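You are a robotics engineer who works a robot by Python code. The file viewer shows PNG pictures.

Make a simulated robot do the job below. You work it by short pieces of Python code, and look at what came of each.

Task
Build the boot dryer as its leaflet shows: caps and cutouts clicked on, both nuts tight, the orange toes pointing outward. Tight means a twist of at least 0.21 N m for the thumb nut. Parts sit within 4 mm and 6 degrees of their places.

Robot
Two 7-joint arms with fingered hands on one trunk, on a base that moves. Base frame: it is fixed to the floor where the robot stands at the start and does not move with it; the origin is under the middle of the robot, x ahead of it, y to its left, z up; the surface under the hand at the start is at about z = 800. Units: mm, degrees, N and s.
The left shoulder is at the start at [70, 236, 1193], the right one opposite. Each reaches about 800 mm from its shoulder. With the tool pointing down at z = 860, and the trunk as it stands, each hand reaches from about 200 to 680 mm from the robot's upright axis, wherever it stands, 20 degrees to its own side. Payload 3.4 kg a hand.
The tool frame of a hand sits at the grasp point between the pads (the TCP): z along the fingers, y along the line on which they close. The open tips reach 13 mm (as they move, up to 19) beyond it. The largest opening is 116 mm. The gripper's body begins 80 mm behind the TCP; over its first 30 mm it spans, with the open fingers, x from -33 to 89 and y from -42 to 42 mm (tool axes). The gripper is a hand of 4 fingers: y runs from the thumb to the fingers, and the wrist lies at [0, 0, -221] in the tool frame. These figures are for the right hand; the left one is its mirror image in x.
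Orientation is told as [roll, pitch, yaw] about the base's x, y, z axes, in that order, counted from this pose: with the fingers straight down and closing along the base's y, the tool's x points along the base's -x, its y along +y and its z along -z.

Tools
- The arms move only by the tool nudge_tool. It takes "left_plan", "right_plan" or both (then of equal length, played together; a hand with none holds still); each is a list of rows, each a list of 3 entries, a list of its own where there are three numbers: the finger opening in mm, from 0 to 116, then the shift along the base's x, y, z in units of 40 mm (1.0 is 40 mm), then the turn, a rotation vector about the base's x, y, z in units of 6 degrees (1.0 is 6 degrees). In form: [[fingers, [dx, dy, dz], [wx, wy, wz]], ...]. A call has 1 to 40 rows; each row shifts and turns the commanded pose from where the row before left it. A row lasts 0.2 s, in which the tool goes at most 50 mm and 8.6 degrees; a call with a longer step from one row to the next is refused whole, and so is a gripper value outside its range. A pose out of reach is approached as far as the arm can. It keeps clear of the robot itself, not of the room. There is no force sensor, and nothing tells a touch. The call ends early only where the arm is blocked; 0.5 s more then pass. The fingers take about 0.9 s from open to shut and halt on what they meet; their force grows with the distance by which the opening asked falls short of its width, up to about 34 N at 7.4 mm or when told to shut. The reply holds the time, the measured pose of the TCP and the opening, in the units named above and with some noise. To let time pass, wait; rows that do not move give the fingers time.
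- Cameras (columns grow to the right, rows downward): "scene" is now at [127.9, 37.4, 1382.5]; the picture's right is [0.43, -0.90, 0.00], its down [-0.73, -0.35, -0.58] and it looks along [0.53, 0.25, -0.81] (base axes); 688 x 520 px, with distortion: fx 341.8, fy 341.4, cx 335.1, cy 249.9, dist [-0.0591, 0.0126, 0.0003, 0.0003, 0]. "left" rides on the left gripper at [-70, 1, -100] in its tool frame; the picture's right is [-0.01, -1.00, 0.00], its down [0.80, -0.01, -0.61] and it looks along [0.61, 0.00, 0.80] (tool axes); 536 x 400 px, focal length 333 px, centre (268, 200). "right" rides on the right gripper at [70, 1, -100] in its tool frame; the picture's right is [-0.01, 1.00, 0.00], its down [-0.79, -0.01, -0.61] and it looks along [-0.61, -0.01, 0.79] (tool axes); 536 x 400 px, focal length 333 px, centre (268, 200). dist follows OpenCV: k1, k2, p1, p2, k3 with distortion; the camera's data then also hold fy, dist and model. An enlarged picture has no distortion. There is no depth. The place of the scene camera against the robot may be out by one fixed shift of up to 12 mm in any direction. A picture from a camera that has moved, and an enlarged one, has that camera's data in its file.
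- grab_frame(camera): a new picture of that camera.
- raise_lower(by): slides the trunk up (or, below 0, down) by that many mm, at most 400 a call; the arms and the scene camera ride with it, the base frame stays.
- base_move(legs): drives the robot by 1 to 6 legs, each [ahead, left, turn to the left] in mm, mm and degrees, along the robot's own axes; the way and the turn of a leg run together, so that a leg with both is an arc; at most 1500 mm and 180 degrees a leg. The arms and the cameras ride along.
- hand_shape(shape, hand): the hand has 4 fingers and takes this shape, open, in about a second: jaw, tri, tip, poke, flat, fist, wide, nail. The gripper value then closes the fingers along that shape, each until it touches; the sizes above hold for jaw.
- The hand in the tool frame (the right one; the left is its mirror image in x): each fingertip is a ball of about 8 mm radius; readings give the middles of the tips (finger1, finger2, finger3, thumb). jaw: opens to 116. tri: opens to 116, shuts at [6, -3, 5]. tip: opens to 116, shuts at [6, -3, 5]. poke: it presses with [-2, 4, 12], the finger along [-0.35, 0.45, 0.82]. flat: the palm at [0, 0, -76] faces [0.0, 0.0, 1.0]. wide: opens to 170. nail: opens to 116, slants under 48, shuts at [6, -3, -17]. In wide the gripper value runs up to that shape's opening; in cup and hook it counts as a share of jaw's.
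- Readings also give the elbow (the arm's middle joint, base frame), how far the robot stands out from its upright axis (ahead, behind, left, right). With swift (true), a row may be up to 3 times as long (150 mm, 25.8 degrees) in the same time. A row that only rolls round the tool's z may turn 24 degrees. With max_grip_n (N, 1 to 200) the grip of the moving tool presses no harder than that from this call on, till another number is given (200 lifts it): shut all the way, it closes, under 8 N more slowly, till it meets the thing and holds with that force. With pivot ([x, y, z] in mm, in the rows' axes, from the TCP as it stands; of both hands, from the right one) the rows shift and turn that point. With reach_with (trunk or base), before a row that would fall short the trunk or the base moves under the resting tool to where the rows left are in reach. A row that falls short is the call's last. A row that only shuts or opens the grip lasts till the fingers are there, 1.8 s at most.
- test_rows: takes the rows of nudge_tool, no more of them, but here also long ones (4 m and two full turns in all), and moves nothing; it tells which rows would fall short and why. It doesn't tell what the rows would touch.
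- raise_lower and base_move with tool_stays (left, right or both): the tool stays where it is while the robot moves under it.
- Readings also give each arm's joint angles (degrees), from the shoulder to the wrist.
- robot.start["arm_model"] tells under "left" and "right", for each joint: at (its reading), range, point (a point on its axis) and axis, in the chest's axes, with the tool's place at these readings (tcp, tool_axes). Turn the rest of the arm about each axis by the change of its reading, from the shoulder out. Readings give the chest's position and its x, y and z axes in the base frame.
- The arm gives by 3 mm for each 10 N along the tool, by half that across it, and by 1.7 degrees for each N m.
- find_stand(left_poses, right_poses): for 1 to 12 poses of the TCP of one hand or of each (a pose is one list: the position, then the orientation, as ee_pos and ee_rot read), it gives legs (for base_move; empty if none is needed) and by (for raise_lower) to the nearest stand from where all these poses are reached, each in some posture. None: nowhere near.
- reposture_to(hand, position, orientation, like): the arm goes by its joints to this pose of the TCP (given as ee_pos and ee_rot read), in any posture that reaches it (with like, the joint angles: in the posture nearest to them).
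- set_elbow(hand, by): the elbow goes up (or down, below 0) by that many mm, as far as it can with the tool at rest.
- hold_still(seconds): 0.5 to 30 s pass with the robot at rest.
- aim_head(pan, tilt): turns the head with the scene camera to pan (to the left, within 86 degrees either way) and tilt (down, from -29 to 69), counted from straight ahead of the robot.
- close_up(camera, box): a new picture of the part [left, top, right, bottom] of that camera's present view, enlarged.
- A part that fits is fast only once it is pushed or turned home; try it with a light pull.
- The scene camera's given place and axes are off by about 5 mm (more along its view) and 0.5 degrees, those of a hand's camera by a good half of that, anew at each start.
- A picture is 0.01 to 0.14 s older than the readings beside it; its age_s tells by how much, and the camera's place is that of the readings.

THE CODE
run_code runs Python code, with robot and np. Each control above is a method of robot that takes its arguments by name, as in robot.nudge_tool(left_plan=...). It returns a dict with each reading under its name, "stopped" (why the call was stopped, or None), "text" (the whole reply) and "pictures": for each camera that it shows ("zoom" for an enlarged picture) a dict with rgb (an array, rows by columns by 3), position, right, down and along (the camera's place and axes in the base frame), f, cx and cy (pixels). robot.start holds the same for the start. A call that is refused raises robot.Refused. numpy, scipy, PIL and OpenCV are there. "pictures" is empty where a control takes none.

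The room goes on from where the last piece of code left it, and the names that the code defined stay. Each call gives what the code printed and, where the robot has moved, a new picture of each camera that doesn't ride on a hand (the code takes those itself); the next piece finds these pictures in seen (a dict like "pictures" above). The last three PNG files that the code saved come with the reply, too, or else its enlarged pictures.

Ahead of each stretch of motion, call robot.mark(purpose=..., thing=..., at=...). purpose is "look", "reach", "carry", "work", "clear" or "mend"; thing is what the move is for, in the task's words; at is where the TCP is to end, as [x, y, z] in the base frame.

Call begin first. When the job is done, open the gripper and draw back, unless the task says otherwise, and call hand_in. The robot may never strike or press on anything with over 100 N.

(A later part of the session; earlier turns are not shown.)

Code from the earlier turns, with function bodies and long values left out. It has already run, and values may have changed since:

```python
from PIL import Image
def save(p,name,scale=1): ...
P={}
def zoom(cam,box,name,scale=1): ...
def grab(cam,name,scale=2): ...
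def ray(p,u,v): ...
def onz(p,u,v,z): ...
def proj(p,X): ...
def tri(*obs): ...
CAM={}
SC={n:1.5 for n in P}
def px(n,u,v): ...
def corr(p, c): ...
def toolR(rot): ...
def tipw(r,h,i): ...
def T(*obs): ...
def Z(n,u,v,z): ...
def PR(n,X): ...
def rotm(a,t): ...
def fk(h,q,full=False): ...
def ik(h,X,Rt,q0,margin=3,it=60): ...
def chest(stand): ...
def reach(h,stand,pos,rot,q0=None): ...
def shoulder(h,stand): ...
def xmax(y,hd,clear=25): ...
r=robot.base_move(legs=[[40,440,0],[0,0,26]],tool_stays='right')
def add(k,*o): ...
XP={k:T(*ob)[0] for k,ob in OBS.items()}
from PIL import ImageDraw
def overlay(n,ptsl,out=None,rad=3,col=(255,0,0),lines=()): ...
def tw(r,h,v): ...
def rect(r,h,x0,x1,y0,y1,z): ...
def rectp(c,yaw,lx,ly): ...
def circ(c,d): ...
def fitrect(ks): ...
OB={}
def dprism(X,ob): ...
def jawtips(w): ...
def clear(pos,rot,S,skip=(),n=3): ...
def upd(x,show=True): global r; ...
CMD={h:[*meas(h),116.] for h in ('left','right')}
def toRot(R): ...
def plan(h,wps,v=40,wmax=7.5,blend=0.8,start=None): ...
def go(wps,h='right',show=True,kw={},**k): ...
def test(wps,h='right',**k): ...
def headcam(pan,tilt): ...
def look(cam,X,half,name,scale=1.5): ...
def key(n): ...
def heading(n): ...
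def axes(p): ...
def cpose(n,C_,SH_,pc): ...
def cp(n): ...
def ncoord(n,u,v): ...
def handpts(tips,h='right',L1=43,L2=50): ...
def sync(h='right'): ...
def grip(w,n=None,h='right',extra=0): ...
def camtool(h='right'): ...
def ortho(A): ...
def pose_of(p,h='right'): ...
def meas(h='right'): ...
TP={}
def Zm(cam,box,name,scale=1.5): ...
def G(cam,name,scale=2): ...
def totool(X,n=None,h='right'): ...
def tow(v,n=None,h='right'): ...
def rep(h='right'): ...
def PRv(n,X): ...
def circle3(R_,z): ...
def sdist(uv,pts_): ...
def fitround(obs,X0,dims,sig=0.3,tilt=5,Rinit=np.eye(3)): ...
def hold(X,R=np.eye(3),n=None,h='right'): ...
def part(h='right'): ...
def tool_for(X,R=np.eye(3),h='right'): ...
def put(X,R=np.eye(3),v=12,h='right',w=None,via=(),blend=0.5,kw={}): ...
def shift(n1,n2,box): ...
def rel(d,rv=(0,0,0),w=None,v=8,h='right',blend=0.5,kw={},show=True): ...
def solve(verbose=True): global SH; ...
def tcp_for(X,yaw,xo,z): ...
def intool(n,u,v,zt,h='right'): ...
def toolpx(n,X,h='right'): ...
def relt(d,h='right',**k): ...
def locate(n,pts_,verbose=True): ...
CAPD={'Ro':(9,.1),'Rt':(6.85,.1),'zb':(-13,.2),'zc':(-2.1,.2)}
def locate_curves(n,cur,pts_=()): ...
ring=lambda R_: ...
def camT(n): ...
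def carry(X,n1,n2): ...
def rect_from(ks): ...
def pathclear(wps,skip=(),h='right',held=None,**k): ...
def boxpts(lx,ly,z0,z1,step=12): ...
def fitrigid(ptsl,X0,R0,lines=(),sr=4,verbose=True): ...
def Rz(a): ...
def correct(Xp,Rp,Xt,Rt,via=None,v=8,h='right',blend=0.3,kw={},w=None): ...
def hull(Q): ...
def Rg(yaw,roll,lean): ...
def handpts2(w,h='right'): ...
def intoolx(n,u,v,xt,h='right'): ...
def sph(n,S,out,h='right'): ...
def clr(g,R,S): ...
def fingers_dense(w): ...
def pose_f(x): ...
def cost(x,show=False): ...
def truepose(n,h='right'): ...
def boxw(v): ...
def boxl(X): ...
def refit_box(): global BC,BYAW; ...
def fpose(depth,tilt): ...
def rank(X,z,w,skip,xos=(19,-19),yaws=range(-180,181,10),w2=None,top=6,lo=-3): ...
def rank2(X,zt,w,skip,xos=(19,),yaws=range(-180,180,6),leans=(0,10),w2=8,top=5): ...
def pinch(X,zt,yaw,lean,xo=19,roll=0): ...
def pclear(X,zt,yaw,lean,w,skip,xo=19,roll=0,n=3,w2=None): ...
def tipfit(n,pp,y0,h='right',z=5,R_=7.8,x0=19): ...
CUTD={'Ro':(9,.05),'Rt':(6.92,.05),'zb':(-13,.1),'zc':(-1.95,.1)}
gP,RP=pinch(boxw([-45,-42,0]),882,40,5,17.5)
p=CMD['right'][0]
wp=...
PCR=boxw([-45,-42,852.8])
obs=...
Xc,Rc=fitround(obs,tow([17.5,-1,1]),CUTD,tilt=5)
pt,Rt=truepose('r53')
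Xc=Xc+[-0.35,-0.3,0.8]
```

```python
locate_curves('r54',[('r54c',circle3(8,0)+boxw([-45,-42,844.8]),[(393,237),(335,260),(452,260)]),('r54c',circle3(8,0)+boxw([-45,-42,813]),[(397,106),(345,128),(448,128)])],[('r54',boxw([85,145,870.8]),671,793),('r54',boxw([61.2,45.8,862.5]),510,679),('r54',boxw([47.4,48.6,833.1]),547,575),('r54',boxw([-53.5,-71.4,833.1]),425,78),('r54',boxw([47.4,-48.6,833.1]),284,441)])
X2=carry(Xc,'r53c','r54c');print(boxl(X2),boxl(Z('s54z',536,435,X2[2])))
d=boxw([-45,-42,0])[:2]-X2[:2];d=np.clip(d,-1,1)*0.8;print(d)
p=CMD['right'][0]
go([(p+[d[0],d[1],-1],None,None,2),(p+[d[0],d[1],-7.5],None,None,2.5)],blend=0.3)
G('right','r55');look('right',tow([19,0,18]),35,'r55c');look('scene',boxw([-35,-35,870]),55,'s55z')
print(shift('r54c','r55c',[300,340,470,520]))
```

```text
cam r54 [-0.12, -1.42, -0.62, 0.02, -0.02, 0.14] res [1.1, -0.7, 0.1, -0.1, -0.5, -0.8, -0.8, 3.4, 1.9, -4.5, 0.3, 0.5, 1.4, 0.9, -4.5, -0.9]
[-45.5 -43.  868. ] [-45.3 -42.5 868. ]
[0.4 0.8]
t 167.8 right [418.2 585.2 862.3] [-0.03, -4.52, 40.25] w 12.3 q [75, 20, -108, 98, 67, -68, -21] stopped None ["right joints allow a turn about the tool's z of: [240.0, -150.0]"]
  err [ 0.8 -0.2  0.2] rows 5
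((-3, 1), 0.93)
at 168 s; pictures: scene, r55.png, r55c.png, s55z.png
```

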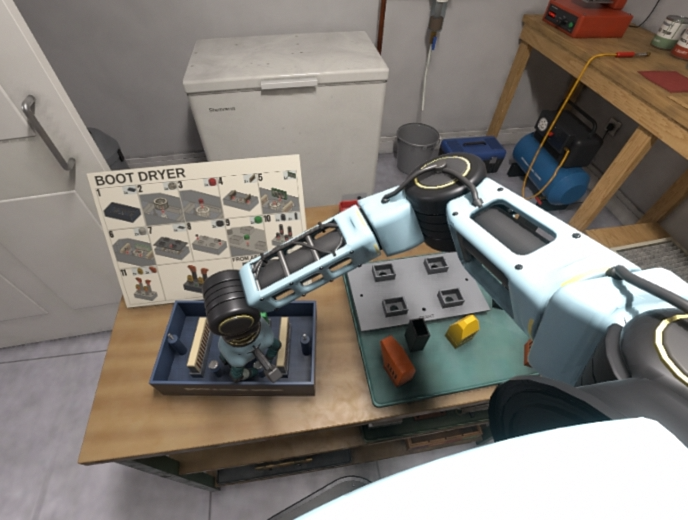

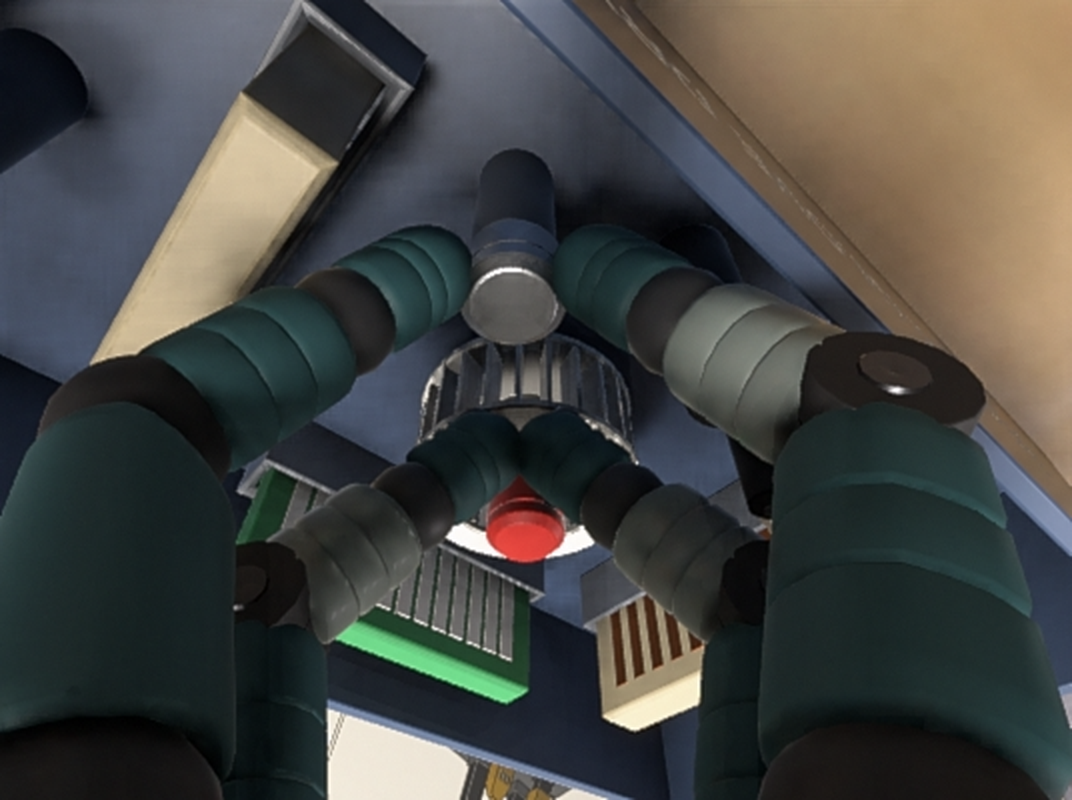

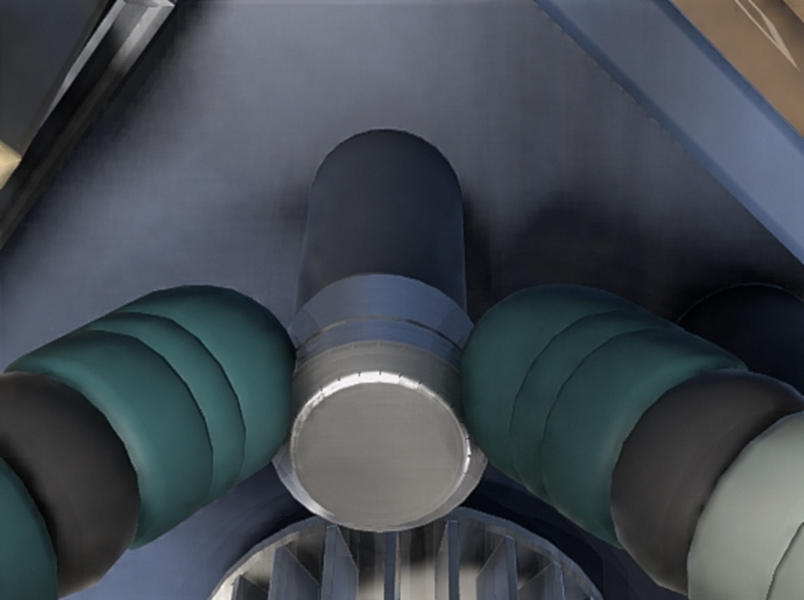

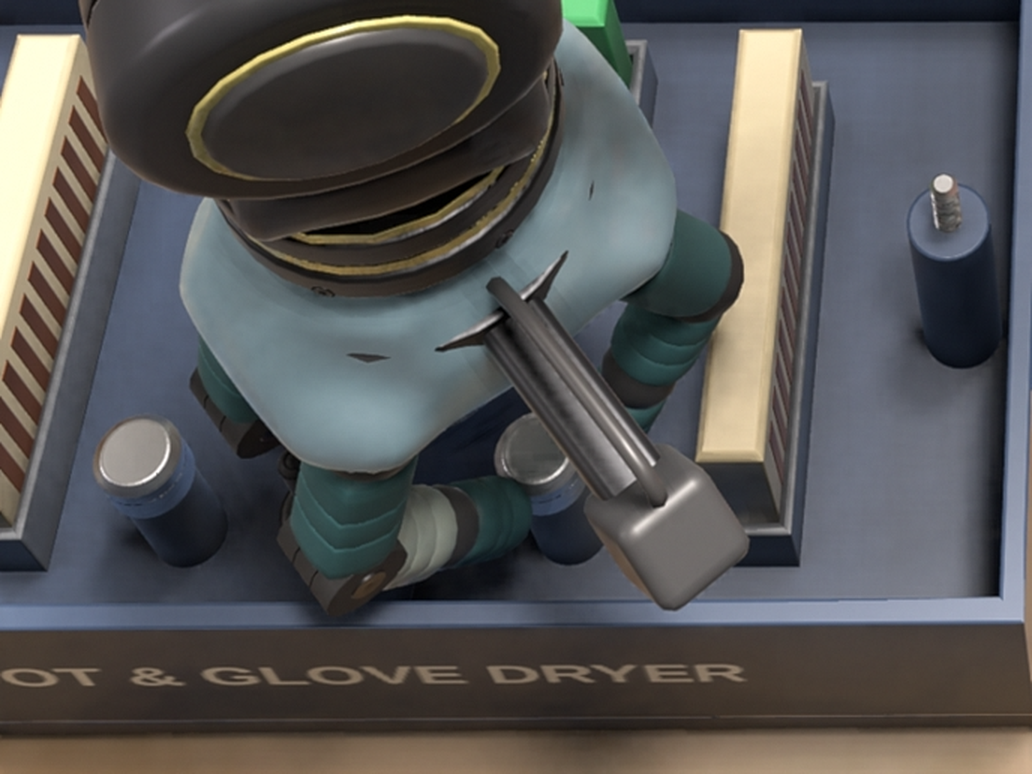

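```python
import inspect
p=CMD['right'][0].copy()
robot.mark(purpose='work',thing='right cutout',at=(p+[0,0,-3]).tolist())
Xc=boxw([-45,-42,855]) if True else None
print(Xc)
look('right',Xc,22,'pre_pr')
rel([0,0,-8],v=2.5,blend=0.3,kw={'max_grip_n':20})
look('right',Xc,22,'post_pr')
```

```text
[408.8 573.7 855. ]
t 169.3 right [417.8 582.6 856.4] [0.54, -4.17, 39.81] w 12.9 q [75, 20, -109, 96, 68, -66, -21] stopped None ["right joints allow a turn about the tool's z of: [240.0, -150.0]"]
  err [ 0.4 -2.9  2.4] rows 5
at 169 s; pictures: scene, pre_pr.png, post_pr.png
```

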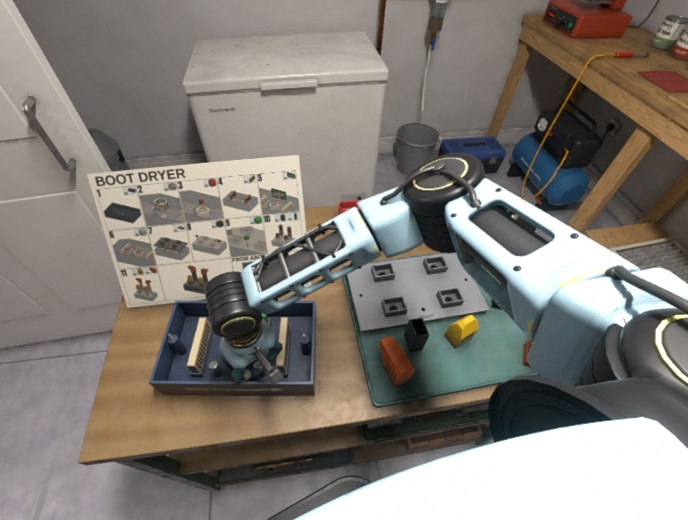

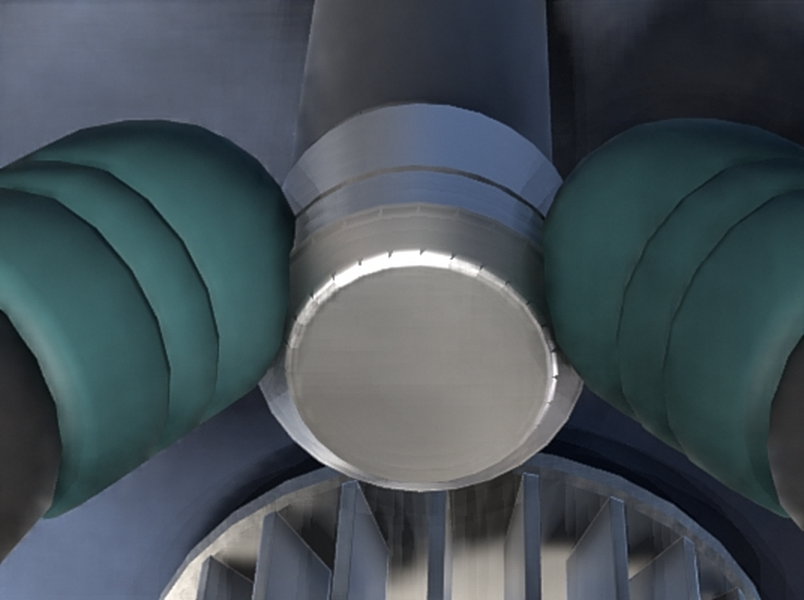

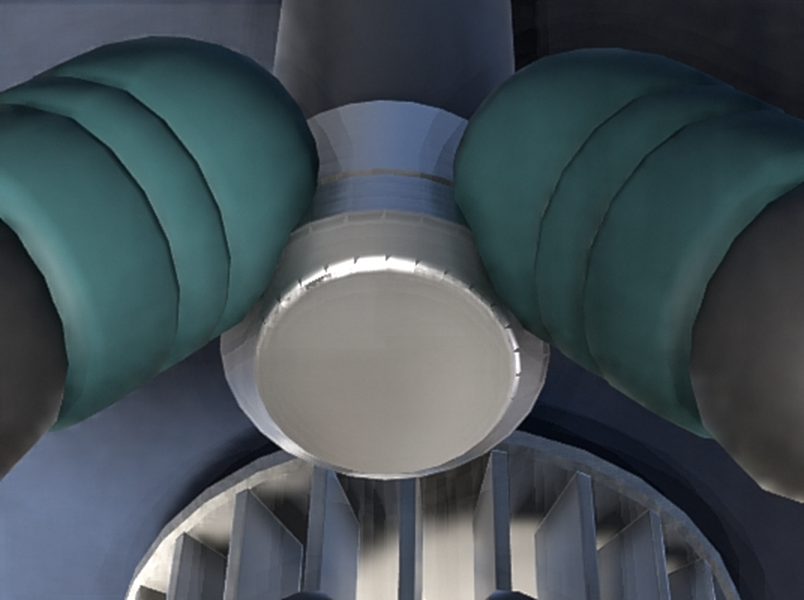

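```python
print(CUTD,CAPD)
G('right','pp_full')
print(r['right_fingertips'])
```

```text
{'Ro': (9, 0.05), 'Rt': (6.92, 0.05), 'zb': (-13, 0.1), 'zc': (-1.95, 0.1)} {'Ro': (9, 0.1), 'Rt': (6.85, 0.1), 'zb': (-13, 0.2), 'zc': (-2.1, 0.2)}
[[19.1, 11.4, 2.5], [-19.2, 5.3, 0.7], [-18.7, -5.2, 0.9], [18.9, -11.9, 3.2]]
at 169 s; pictures: pp_full.png
```

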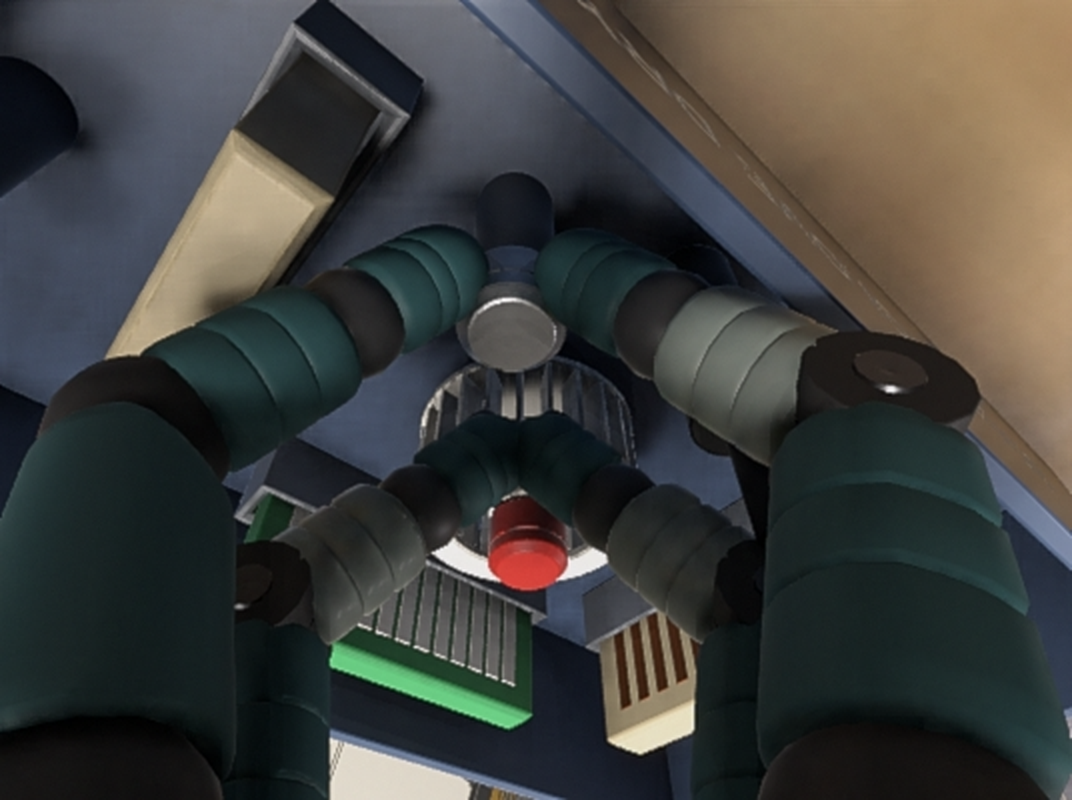

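```python
for k,v in XP.items():
    l=boxl(v)
    if abs(l[0])<100 and abs(l[1])<160: print(k,np.round(l,1).tolist(),end='; ')
print()
Zm('right',[100,0,230,100],'pz1',1.5)
Zm('right',[200,75,320,195],'pz2',1.5)
Zm('right',[150,230,360,390],'pz3',1.5)
```

```text
pinCR [-44.9, -41.9, 852.6]; pinS [-57.7, 0.1, 886.9]; studR [0.2, -125.7, 888.0]; slotR_FL [-53.5, -71.4, 833.2]; slotR_FR [-53.5, -92.6, 832.8]; boxFR [-84.4, -144.6, 870.8]; studL [0.4, 126.3, 888.1]; shaft [-0.2, -0.2, 857.2]; pinCL [-45.1, 42.2, 852.9]; slotL_FL [-53.5, 92.7, 833.1]; slotL_FR [-53.5, 71.2, 833.0]; slotL_BR [53.2, 71.5, 833.3]; slotL_BL [53.3, 92.8, 833.1]; slotR_BR [53.5, -92.4, 833.0]; slotR_BL [53.2, -71.4, 833.2]; slotF_FL [47.4, 48.6, 833.3]; slotF_FR [47.6, -48.7, 832.9]; slotF_BR [64.5, -48.6, 833.3]; slotF_BL [64.6, 48.9, 833.1]; boxFL [-84.6, 144.7, 871.1]; boxBL [85.7, 145.5, 870.0]; boxBR [85.8, -144.7, 870.6]; floorBL [80.3, 140.9, 812.6]; collar [-0.5, 0.1, 819.2]; postCR [-45.0, -41.9, 844.7]; postS [-58.4, -0.2, 861.7]; postR [0.1, -125.9, 870.9]; postL [0.0, 126.0, 871.1]; hub6 [-0.4, -2.8, 916.3]; hub10 [-1.3, -0.6, 847.3]; redon [0.6, -0.1, 860.3]; hA [-51.0, 89.7, 899.8]; hB [-51.4, 75.5, 900.1]; hC [-51.2, 89.4, 851.6]; hD [-51.4, 75.6, 851.0]; h2A [-48.5, -76.3, 902.9]; h2B [-48.1, -90.3, 902.5]; h2C [-48.6, -76.4, 852.7]; h2D [-48.4, -90.4, 852.8]; q1 [54.0, -46.6, 902.2]; q2 [44.1, -46.7, 900.5];
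at 169 s; pictures: pz1.png, pz2.png, pz3.png
```

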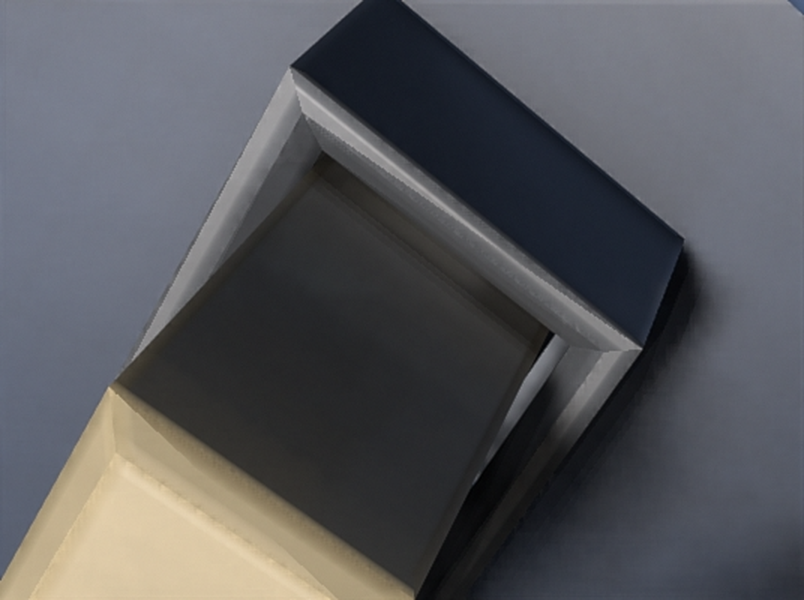

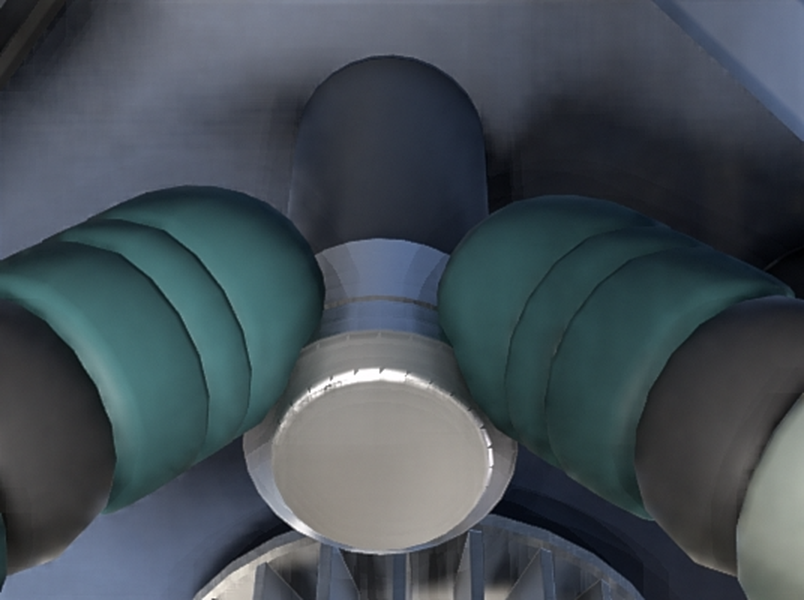

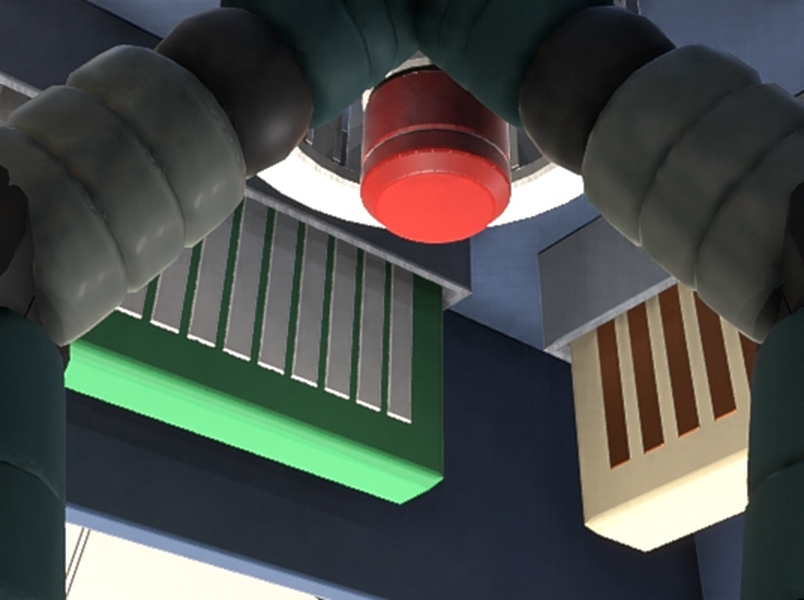

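```python
col=lambda z,rr=8: boxw([-45,-42,0])+circle3(rr,z)
locate('pz2',[('pz1','slotR_FR',290,67),('pz1','slotR_FL',642,348),('pz3','slotF_FL',471,292),('pz3','slotL_BR',545,352),('pz3','redon',437,207)])
X,R=fitround([('pz2','Rt',0,[(273,455),(380,548),(488,455),(380,383),(300,520),(460,520),(305,408),(455,408)]),('pz2','Ro','zb',[(383,238),(340,245),(425,245)]),('pz2','Ro','zc',[(243,445),(517,445),(385,333),(265,505),(497,505)])],boxw([-45,-42,858]),CUTD)
print(boxl(X))
print(truepose('pz2'))
overlay('pz2',[],out='ov',lines=[circle3(6.92,0)@R.T+X,circle3(9,-13)@R.T+X,circle3(9,-1.95)@R.T+X,(col(812.8),(0,255,0)),(col(844.8),(0,255,0))])
```

```text
cam pz2 [0.5, -1.53, -0.53, -0.01, 0.02, 0.14] res [-0.3, -1.3, 0.7, 2.5, 0.7, 3.0, 0.2, -0.1, -3.4, -8.4]
pos [409.02, 573.68, 859.45] tilt [-2.55, 2.24] {'Ro': 9.02, 'Rt': 6.89, 'zb': -13.0, 'zc': -1.95} sd [0.3, 0.23, 0.53, 0.89, 0.76] rms 0.73
[-44.8 -42.  859.5]
(array([416.3, 582.1, 855.8]), array([[-0.8, -0.6,  0. ],
       [-0.6,  0.8,  0.1],
       [-0.1,  0. , -1. ]]))
at 169 s; pictures: ov.png
```

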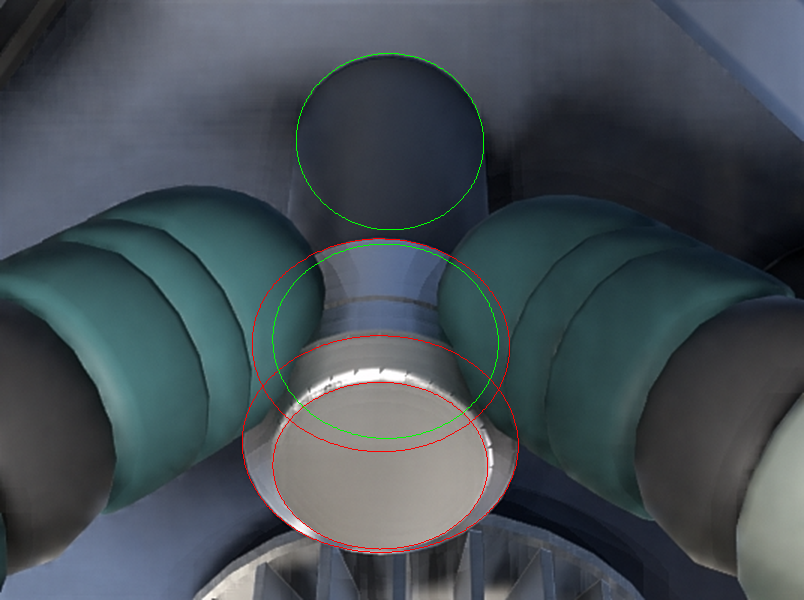

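```python
p,R,_=CMD['right']
d=R@np.array([-4.2,-1.2,0]);d[2]=5.5
robot.mark(purpose='mend',thing='right cutout',at=(p+d).tolist())
go([(p+[0,0,2.4],None,28,1.2),(p+d,None,28,3)],blend=0.3,kw={'max_grip_n':200})
print(r['right_fingertips'])
Zm('right',[100,0,230,100],'qz1',1.5)
Zm('right',[195,70,335,175],'qz2',1.5)
Zm('right',[150,230,360,390],'qz3',1.5)
```

```text
t 171.0 right [423.  586.6 858.8] [-0.02, -4.54, 40.04] w 29.3 q [76, 20, -109, 96, 68, -66, -21] stopped None ["right joints allow a turn about the tool's z of: [240.0, -150.0]"]
  err [ 1.6 -0.7 -0.7] rows 5
[[19.8, 21.9, 4.2], [-18.4, 21.8, 4.3], [-19.2, -22.1, 6.2], [19.0, -21.9, 3.8]]
at 171 s; pictures: scene, qz1.png, qz2.png, qz3.png
```

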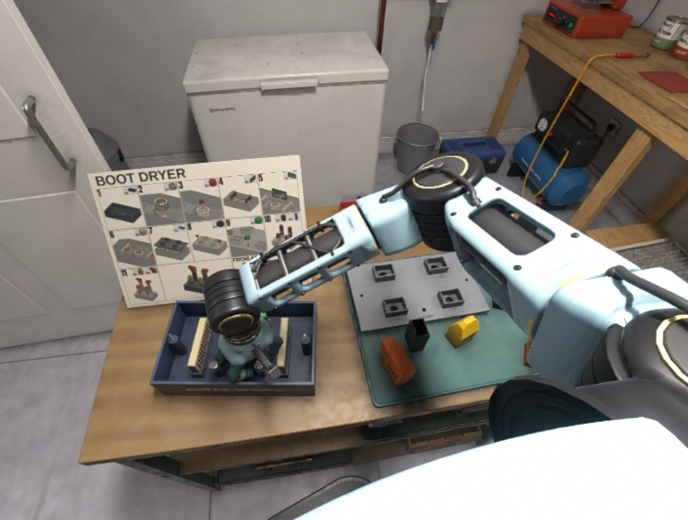

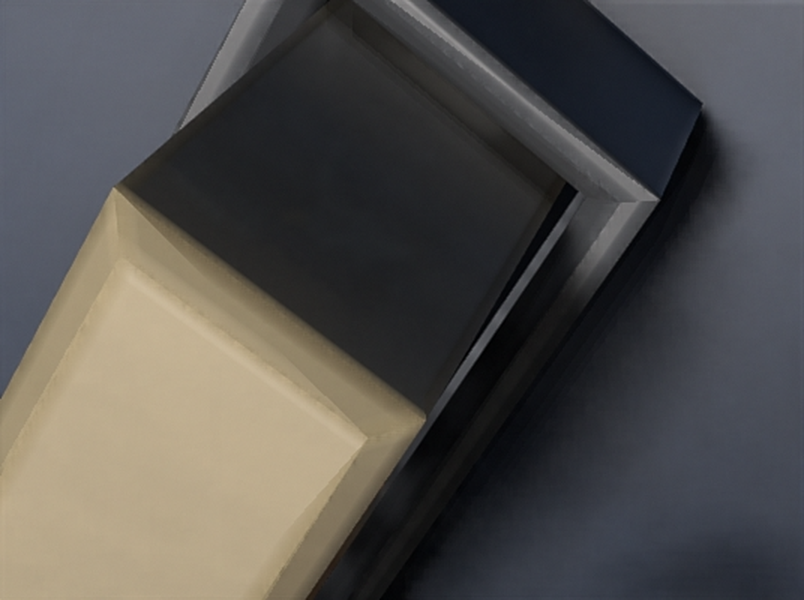

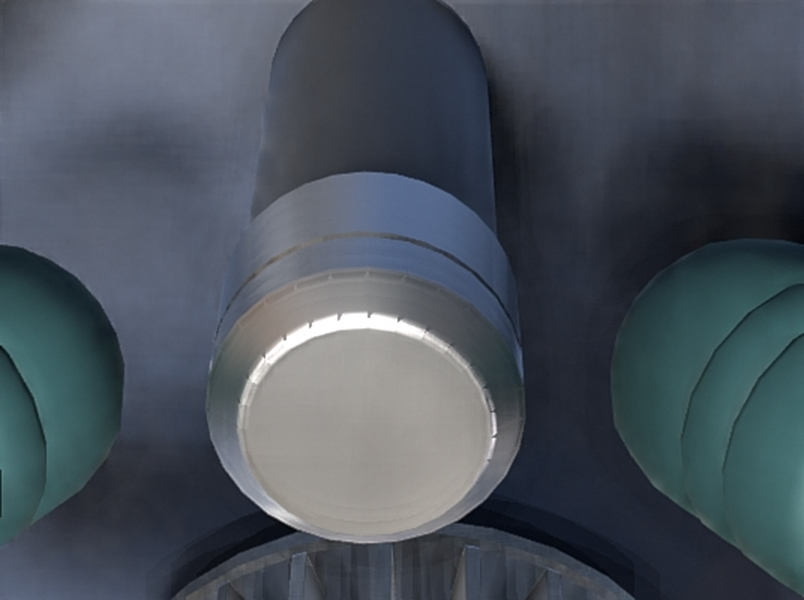

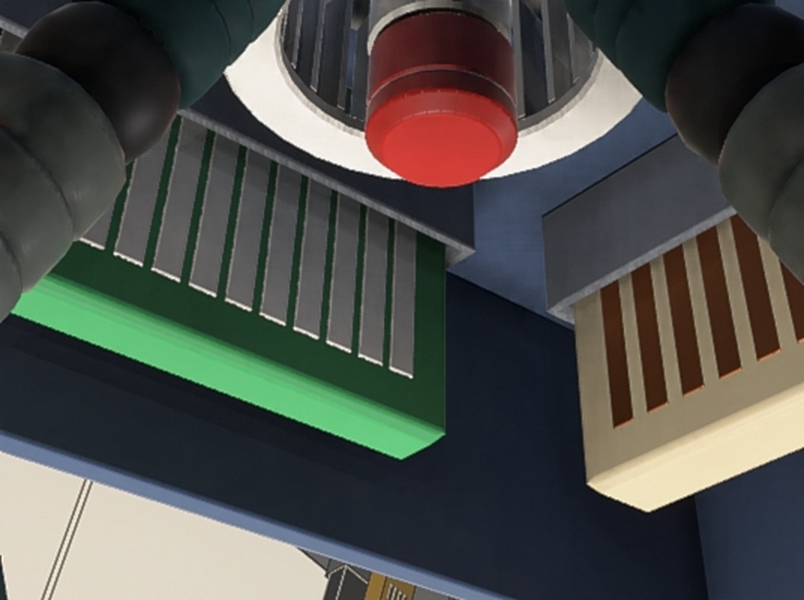

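```python
locate_curves('qz2',[('qz2',col(812.8),[(272,70),(290,22),(475,40),(486,75)])],[('qz1','slotR_FL',659,199),('qz3','slotF_FL',475,251),('qz3','slotL_BR',549,312)])
X,R=fitround([('qz2','Rt',0,[(246,430),(365,535),(489,430),(367,330),(280,500),(452,505),(280,362),(455,362)]),('qz2','Ro','zb',[(372,171),(300,186),(445,190),(250,222),(497,232)]),('qz2','Ro','zc',[(207,405),(524,410),(368,271),(245,495),(490,495)])],boxw([-45,-42,858]),CUTD)
print(boxl(X))
pt,Rt=truepose('qz2');print(pt,Rt.T@(X-pt), Rt.T@(X+R@[0,0,-5]-pt))
overlay('qz2',[pt+Rt@[17.6,-1,4.5],pt+Rt@[19,-1,4.5]],out='ov',lines=[circle3(6.92,0)@R.T+X,circle3(9,-13)@R.T+X,circle3(9,-1.95)@R.T+X,(col(812.8),(0,255,0)),(col(844.8),(0,255,0))])
```

```text
cam qz2 [0.12, -0.72, -1.42, 0.01, -0.05, 0.0] res [-1.4, -1.2, -1.0, -0.0, 0.5, 0.3, 0.3, 0.6, -0.3, -0.1]
pos [408.87, 573.92, 859.69] tilt [-2.04, 1.78] {'Ro': 9.03, 'Rt': 6.78, 'zb': -13.03, 'zc': -1.99} sd [0.34, 0.25, 0.67, 0.52, 0.6] rms 1.07
[-44.9 -41.8 859.7]
[421.8 585.6 859.4] [17.4 -0.6 -1.7] [18.  -0.6  3.3]
at 171 s; pictures: ov.png
```

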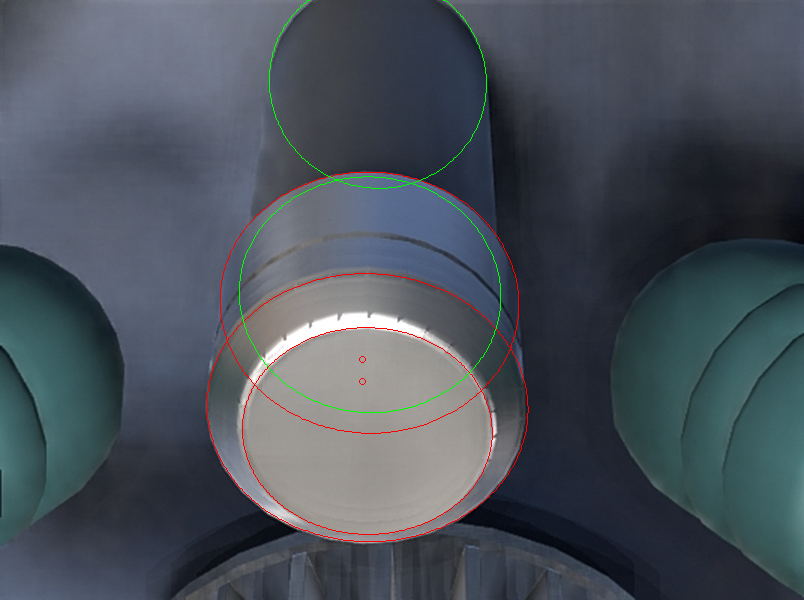

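```python
robot.mark(purpose='work',thing='right cutout',at=(CMD['right'][0]+[0,0,-2]).tolist())
rel([0,0,1.0],w=8,kw={'max_grip_n':14},show=False)
grip(8,14)
Zm('right',[195,70,335,175],'rz1',1.5)
rel([0,0,-8],v=2.5,blend=0.3)
print(r['right_fingertips'])
Zm('right',[195,70,335,175],'rz2',1.5)
Zm('right',[150,230,360,390],'rz3',1.5)
```

```text
t 172.9 right [422.7 585.  860.3] [0.08, -4.54, 40.15] w 14.7 q [76, 20, -109, 96, 68, -67, -21] stopped None ["right joints allow a turn about the tool's z of: [240.0, -150.0]"]
  tips [[19.2, 13.9, 3.4], [-19.1, 5.5, 0.9], [-19.4, -4.6, 0.8], [19.7, -14.4, 3.1]]
t 174.3 right [422.1 586.3 853.8] [0.07, -4.36, 40.26] w 14.7 q [75, 19, -109, 95, 68, -66, -22] stopped None ["right joints allow a turn about the tool's z of: [240.0, -150.0]"]
  err [ 0.7 -0.9  1.2] rows 5
[[19.0, 12.4, 3.0], [-19.1, 5.5, 0.9], [-19.4, -4.6, 0.8], [19.7, -14.4, 3.1]]
at 174 s; pictures: scene, rz1.png, rz2.png, rz3.png
```

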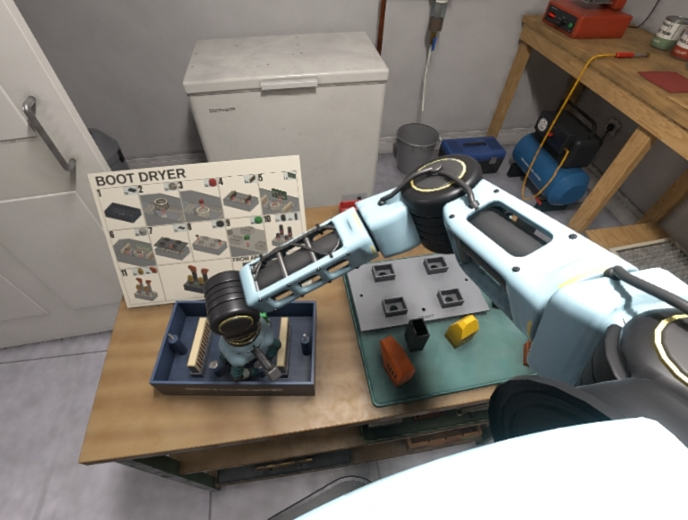

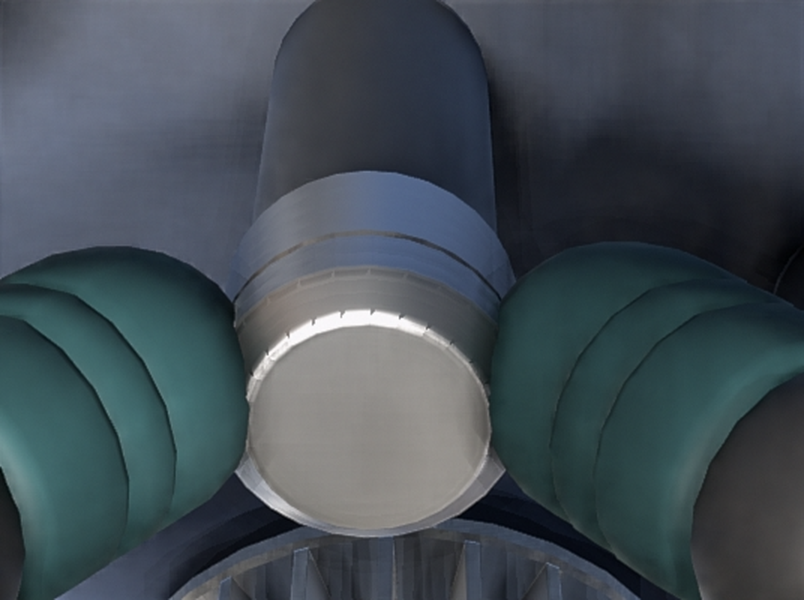

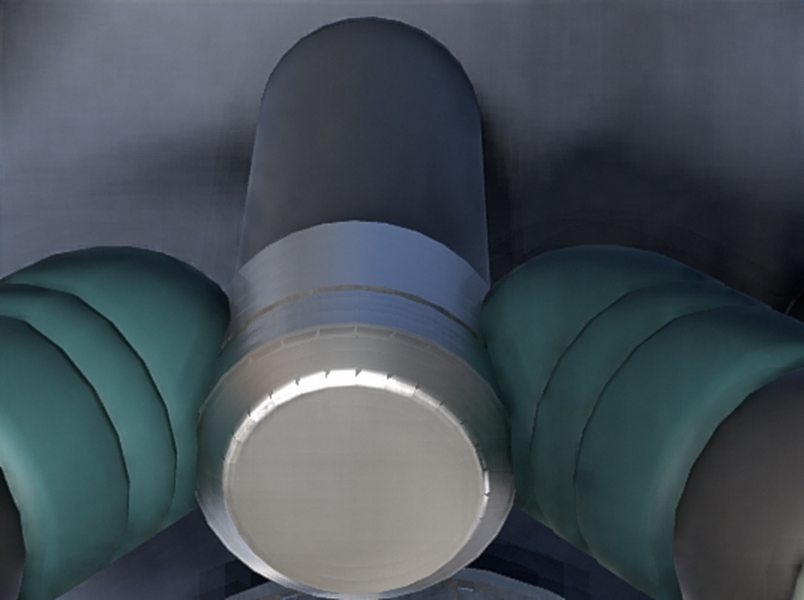

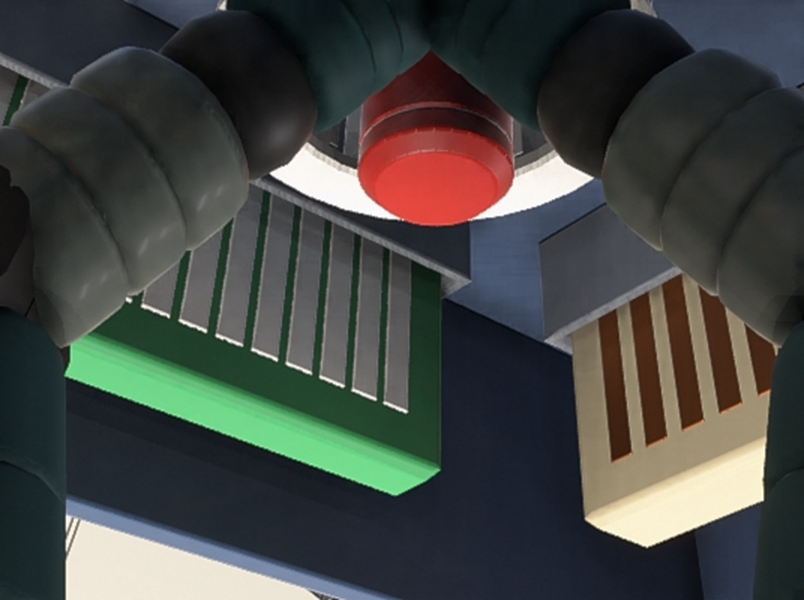

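```python
ks=list(P)[-60:]
for k in ks: print(k,CAM[k],np.round(TP[k]['right'][0],1).tolist() if k in TP else None)
```

```text
s35z scene [510.3, 619.3, 865.7]
r35 right [510.3, 619.3, 865.7]
s36z scene [507.5, 620.6, 866.6]
r36 right [507.5, 620.6, 866.6]
s37z scene [507.4, 620.7, 866.6]
r37 right [507.4, 620.7, 866.6]
s38z scene [504.5, 619.9, 869.5]
r38 right [504.5, 619.9, 869.5]
r40 right [615.0, 59.7, 851.7]
r40z right [615.0, 59.7, 851.7]
s40z scene [615.0, 59.7, 851.7]
r41z right [613.5, 63.5, 820.7]
s41z scene [613.5, 63.5, 820.7]
r42c right [613.5, 63.4, 818.1]
r43 right [425.4, 644.2, 893.5]
r43c right [425.4, 644.2, 893.5]
s43z scene [425.4, 644.2, 893.5]
r44c right [424.4, 647.1, 859.1]
s44z scene [424.4, 647.1, 859.1]
r44 right [424.4, 647.1, 859.1]
r45c right [424.0, 647.2, 858.1]
s45z scene [424.0, 647.2, 858.1]
r45 right [424.0, 647.2, 858.1]
r46c right [424.8, 647.7, 858.5]
s46z scene [424.8, 647.7, 858.5]
r46 right [424.8, 647.7, 858.5]
r47c right [426.7, 648.1, 860.3]
r48c right [423.3, 647.7, 856.4]
s48z scene [423.3, 647.7, 856.4]
r48 right [423.3, 647.7, 856.4]
r49c right [424.8, 647.5, 864.4]
s49z scene [424.8, 647.5, 864.4]
r49 right [424.8, 647.5, 864.4]
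r50 right [711.6, 68.8, 847.0]
r50z right [711.6, 68.8, 847.0]
s50z scene [711.6, 68.8, 847.0]
r51z right [710.3, 72.2, 824.8]
s51z scene [710.3, 72.2, 824.8]
r52z right [711.0, 69.8, 821.6]
r53 right [424.5, 583.6, 888.3]
r53c right [424.5, 583.6, 888.3]
s53z scene [424.5, 583.6, 888.3]
r54 right [419.2, 583.7, 869.9]
r54c right [419.2, 583.7, 869.9]
s54z scene [419.2, 583.7, 869.9]
r55 right [418.2, 585.2, 862.3]
r55c right [418.2, 585.2, 862.3]
s55z scene [418.2, 585.2, 862.3]
pre_pr right [418.2, 585.2, 862.3]
post_pr right [417.8, 582.6, 856.4]
pp_full right [417.8, 582.6, 856.4]
pz1 right [417.8, 582.6, 856.4]
pz2 right [417.8, 582.6, 856.4]
pz3 right [417.8, 582.6, 856.4]
qz1 right [423.0, 586.6, 858.8]
qz2 right [423.0, 586.6, 858.8]
qz3 right [423.0, 586.6, 858.8]
rz1 right [422.7, 585.0, 860.3]
rz2 right [422.1, 586.3, 853.8]
rz3 right [422.1, 586.3, 853.8]
at 174 s; pictures: none, as the robot has not moved
```

```python
def mont(ns,out,cols=2,w=670):
    ims=[Image.fromarray(P[n]['rgb']) for n in ns];ims=[i.resize((w,int(i.height*w/i.width)),Image.LANCZOS) for i in ims]
    h=max(i.height for i in ims);M=Image.new('RGB',(w*cols,h*((len(ims)+cols-1)//cols)))
    for k,i in enumerate(ims):
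        ImageDraw.Draw(i).text((5,5),ns[k],fill=(255,255,0));M.paste(i,((k%cols)*w,(k//cols)*h))
    M.save(out+'.png')
mont(['r46c','r47c','r48c','r49c'],'m1')
look('scene',boxw([-45,0,850]),70,'s_cut')
```

```text
at 174 s; pictures: m1.png, s_cut.png
```

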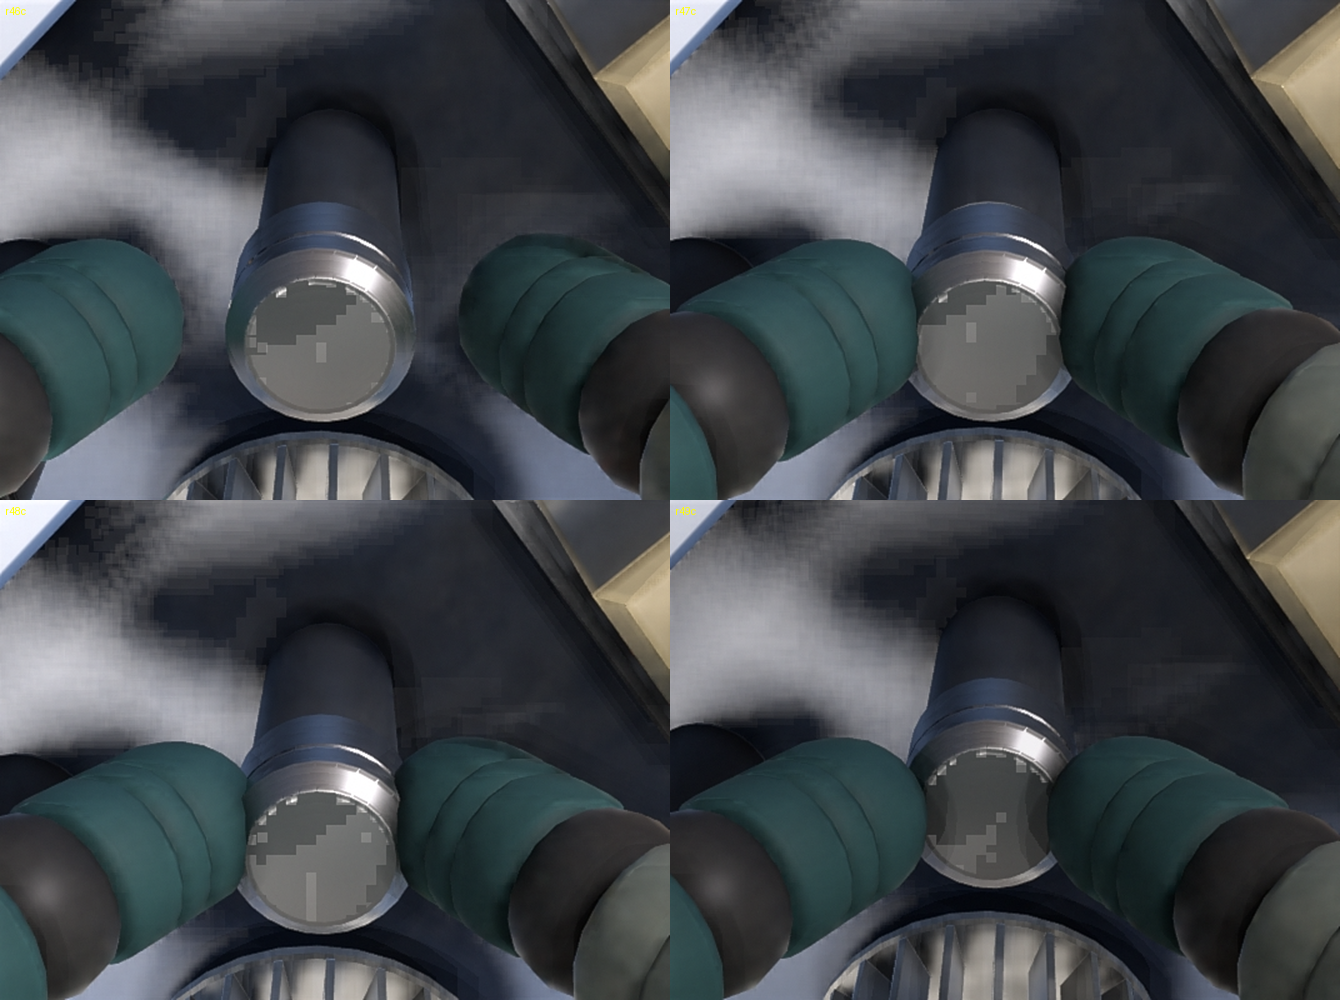

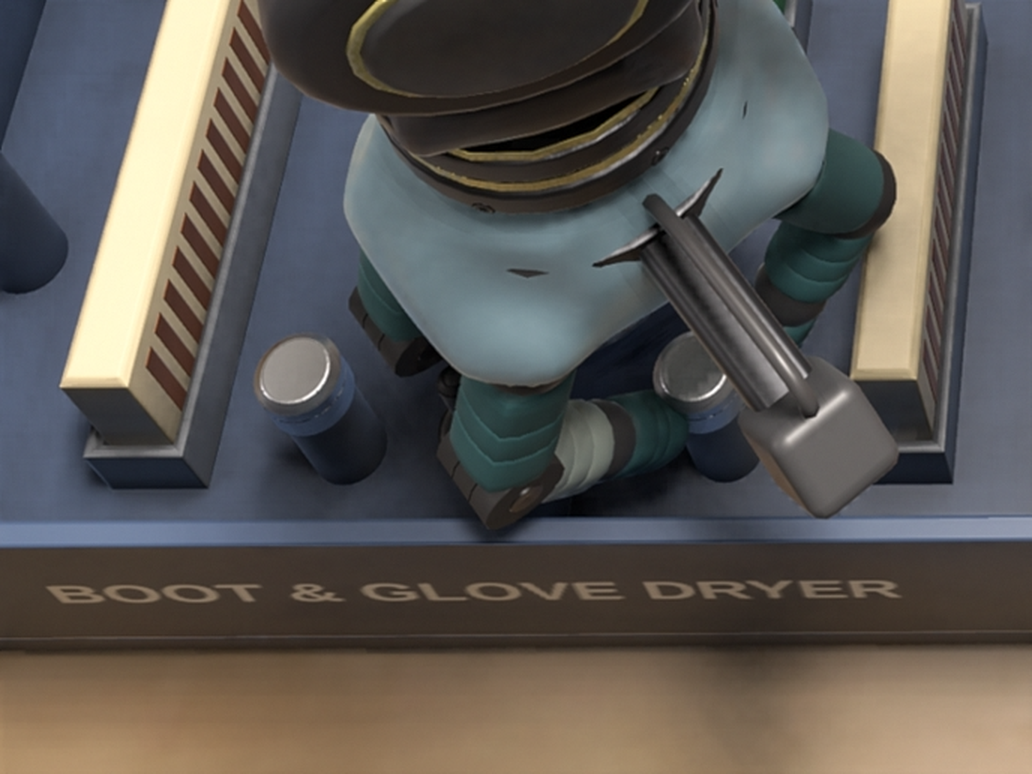

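```python
from scipy.optimize import brentq
def topv(n,cxy,rr,z,sign=1):
    q=PRv(n,np.array([cxy[0],cxy[1],0])+circle3(rr,z));return q[:,1].min() if sign>0 else q[:,1].max()
def rimz(n,loc,vb,vr,vf=None):
    c=boxw([loc[0],loc[1],0])
    # slide the axis along the camera's horizontal view direction to match the post's foot
    d=np.array(cp(n)['along']);d[2]=0;d/=np.linalg.norm(d)
    s=brentq(lambda s:topv(n,c+s*d,8,812.8)-vb,-8,8);c=c+s*d
    z=brentq(lambda z:topv(n,c,9,z)-vr,830,860)
    zf=brentq(lambda z:topv(n,c,6.92,z,-1)-vf,840,870) if vf else None
    print(n,'slide',round(s,2),'rim z',round(z,2),'top z',zf and round(zf,2))
k=804/670
rimz('r46c',(-45,42),109*k,203*k,413*k)
rimz('r47c',(-45,42),108*k,202*k,413*k)
rimz('r48c',(-45,42),123*k,215*k,425*k)
rimz('r49c',(-45,42),96*k,179*k,381*k)
rimz('pz2',(-45,-42),55,238,548)
rimz('rz2',(-45,-42),16,220,593)
for n in ['r46c','r48c','r49c','pz2','rz2']:print(n,P[n]['rgb'].shape,SC[n])
```

```text
r46c slide -0.19 rim z 846.76 top z 859.88
r47c slide 0.82 rim z 847.56 top z 861.1
r48c slide -0.98 rim z 845.84 top z 858.71
r49c slide 0.11 rim z 845.34 top z 859.04
pz2 slide 0.13 rim z 845.57 top z 858.97
rz2 slide 1.22 rim z 845.54 top z 858.92
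r46c (400, 536, 3) 1.5
r48c (400, 536, 3) 1.5
r49c (400, 536, 3) 1.5
pz2 (400, 536, 3) 1.5
rz2 (400, 536, 3) 1.5
at 174 s; pictures: none, as the robot has not moved
```

```python
p=CMD['right'][0].copy()
robot.mark(purpose='work',thing='right cutout',at=(p+[0,0,11]).tolist())
go([(p+[0,0,2],None,None,2),(p+[0,0,11],None,None,2.5)],blend=0.3,kw={'max_grip_n':3})
Zm('right',[195,50,335,155],'tz2',1.5)
print(r['right_fingertips'])
```

```text
t 175.7 right [422.7 585.4 861.7] [0.0, -4.64, 40.13] w 14.9 q [76, 20, -109, 97, 68, -67, -21] stopped None ["right joints allow a turn about the tool's z of: [240.0, -150.0]"]
  err [ 1.3 -1.9 -1.9] rows 6
[[18.5, 14.4, 4.2], [-19.8, 10.9, 3.1], [-19.5, -9.1, 2.9], [19.3, -15.3, 5.1]]
at 176 s; pictures: scene, tz2.png
```

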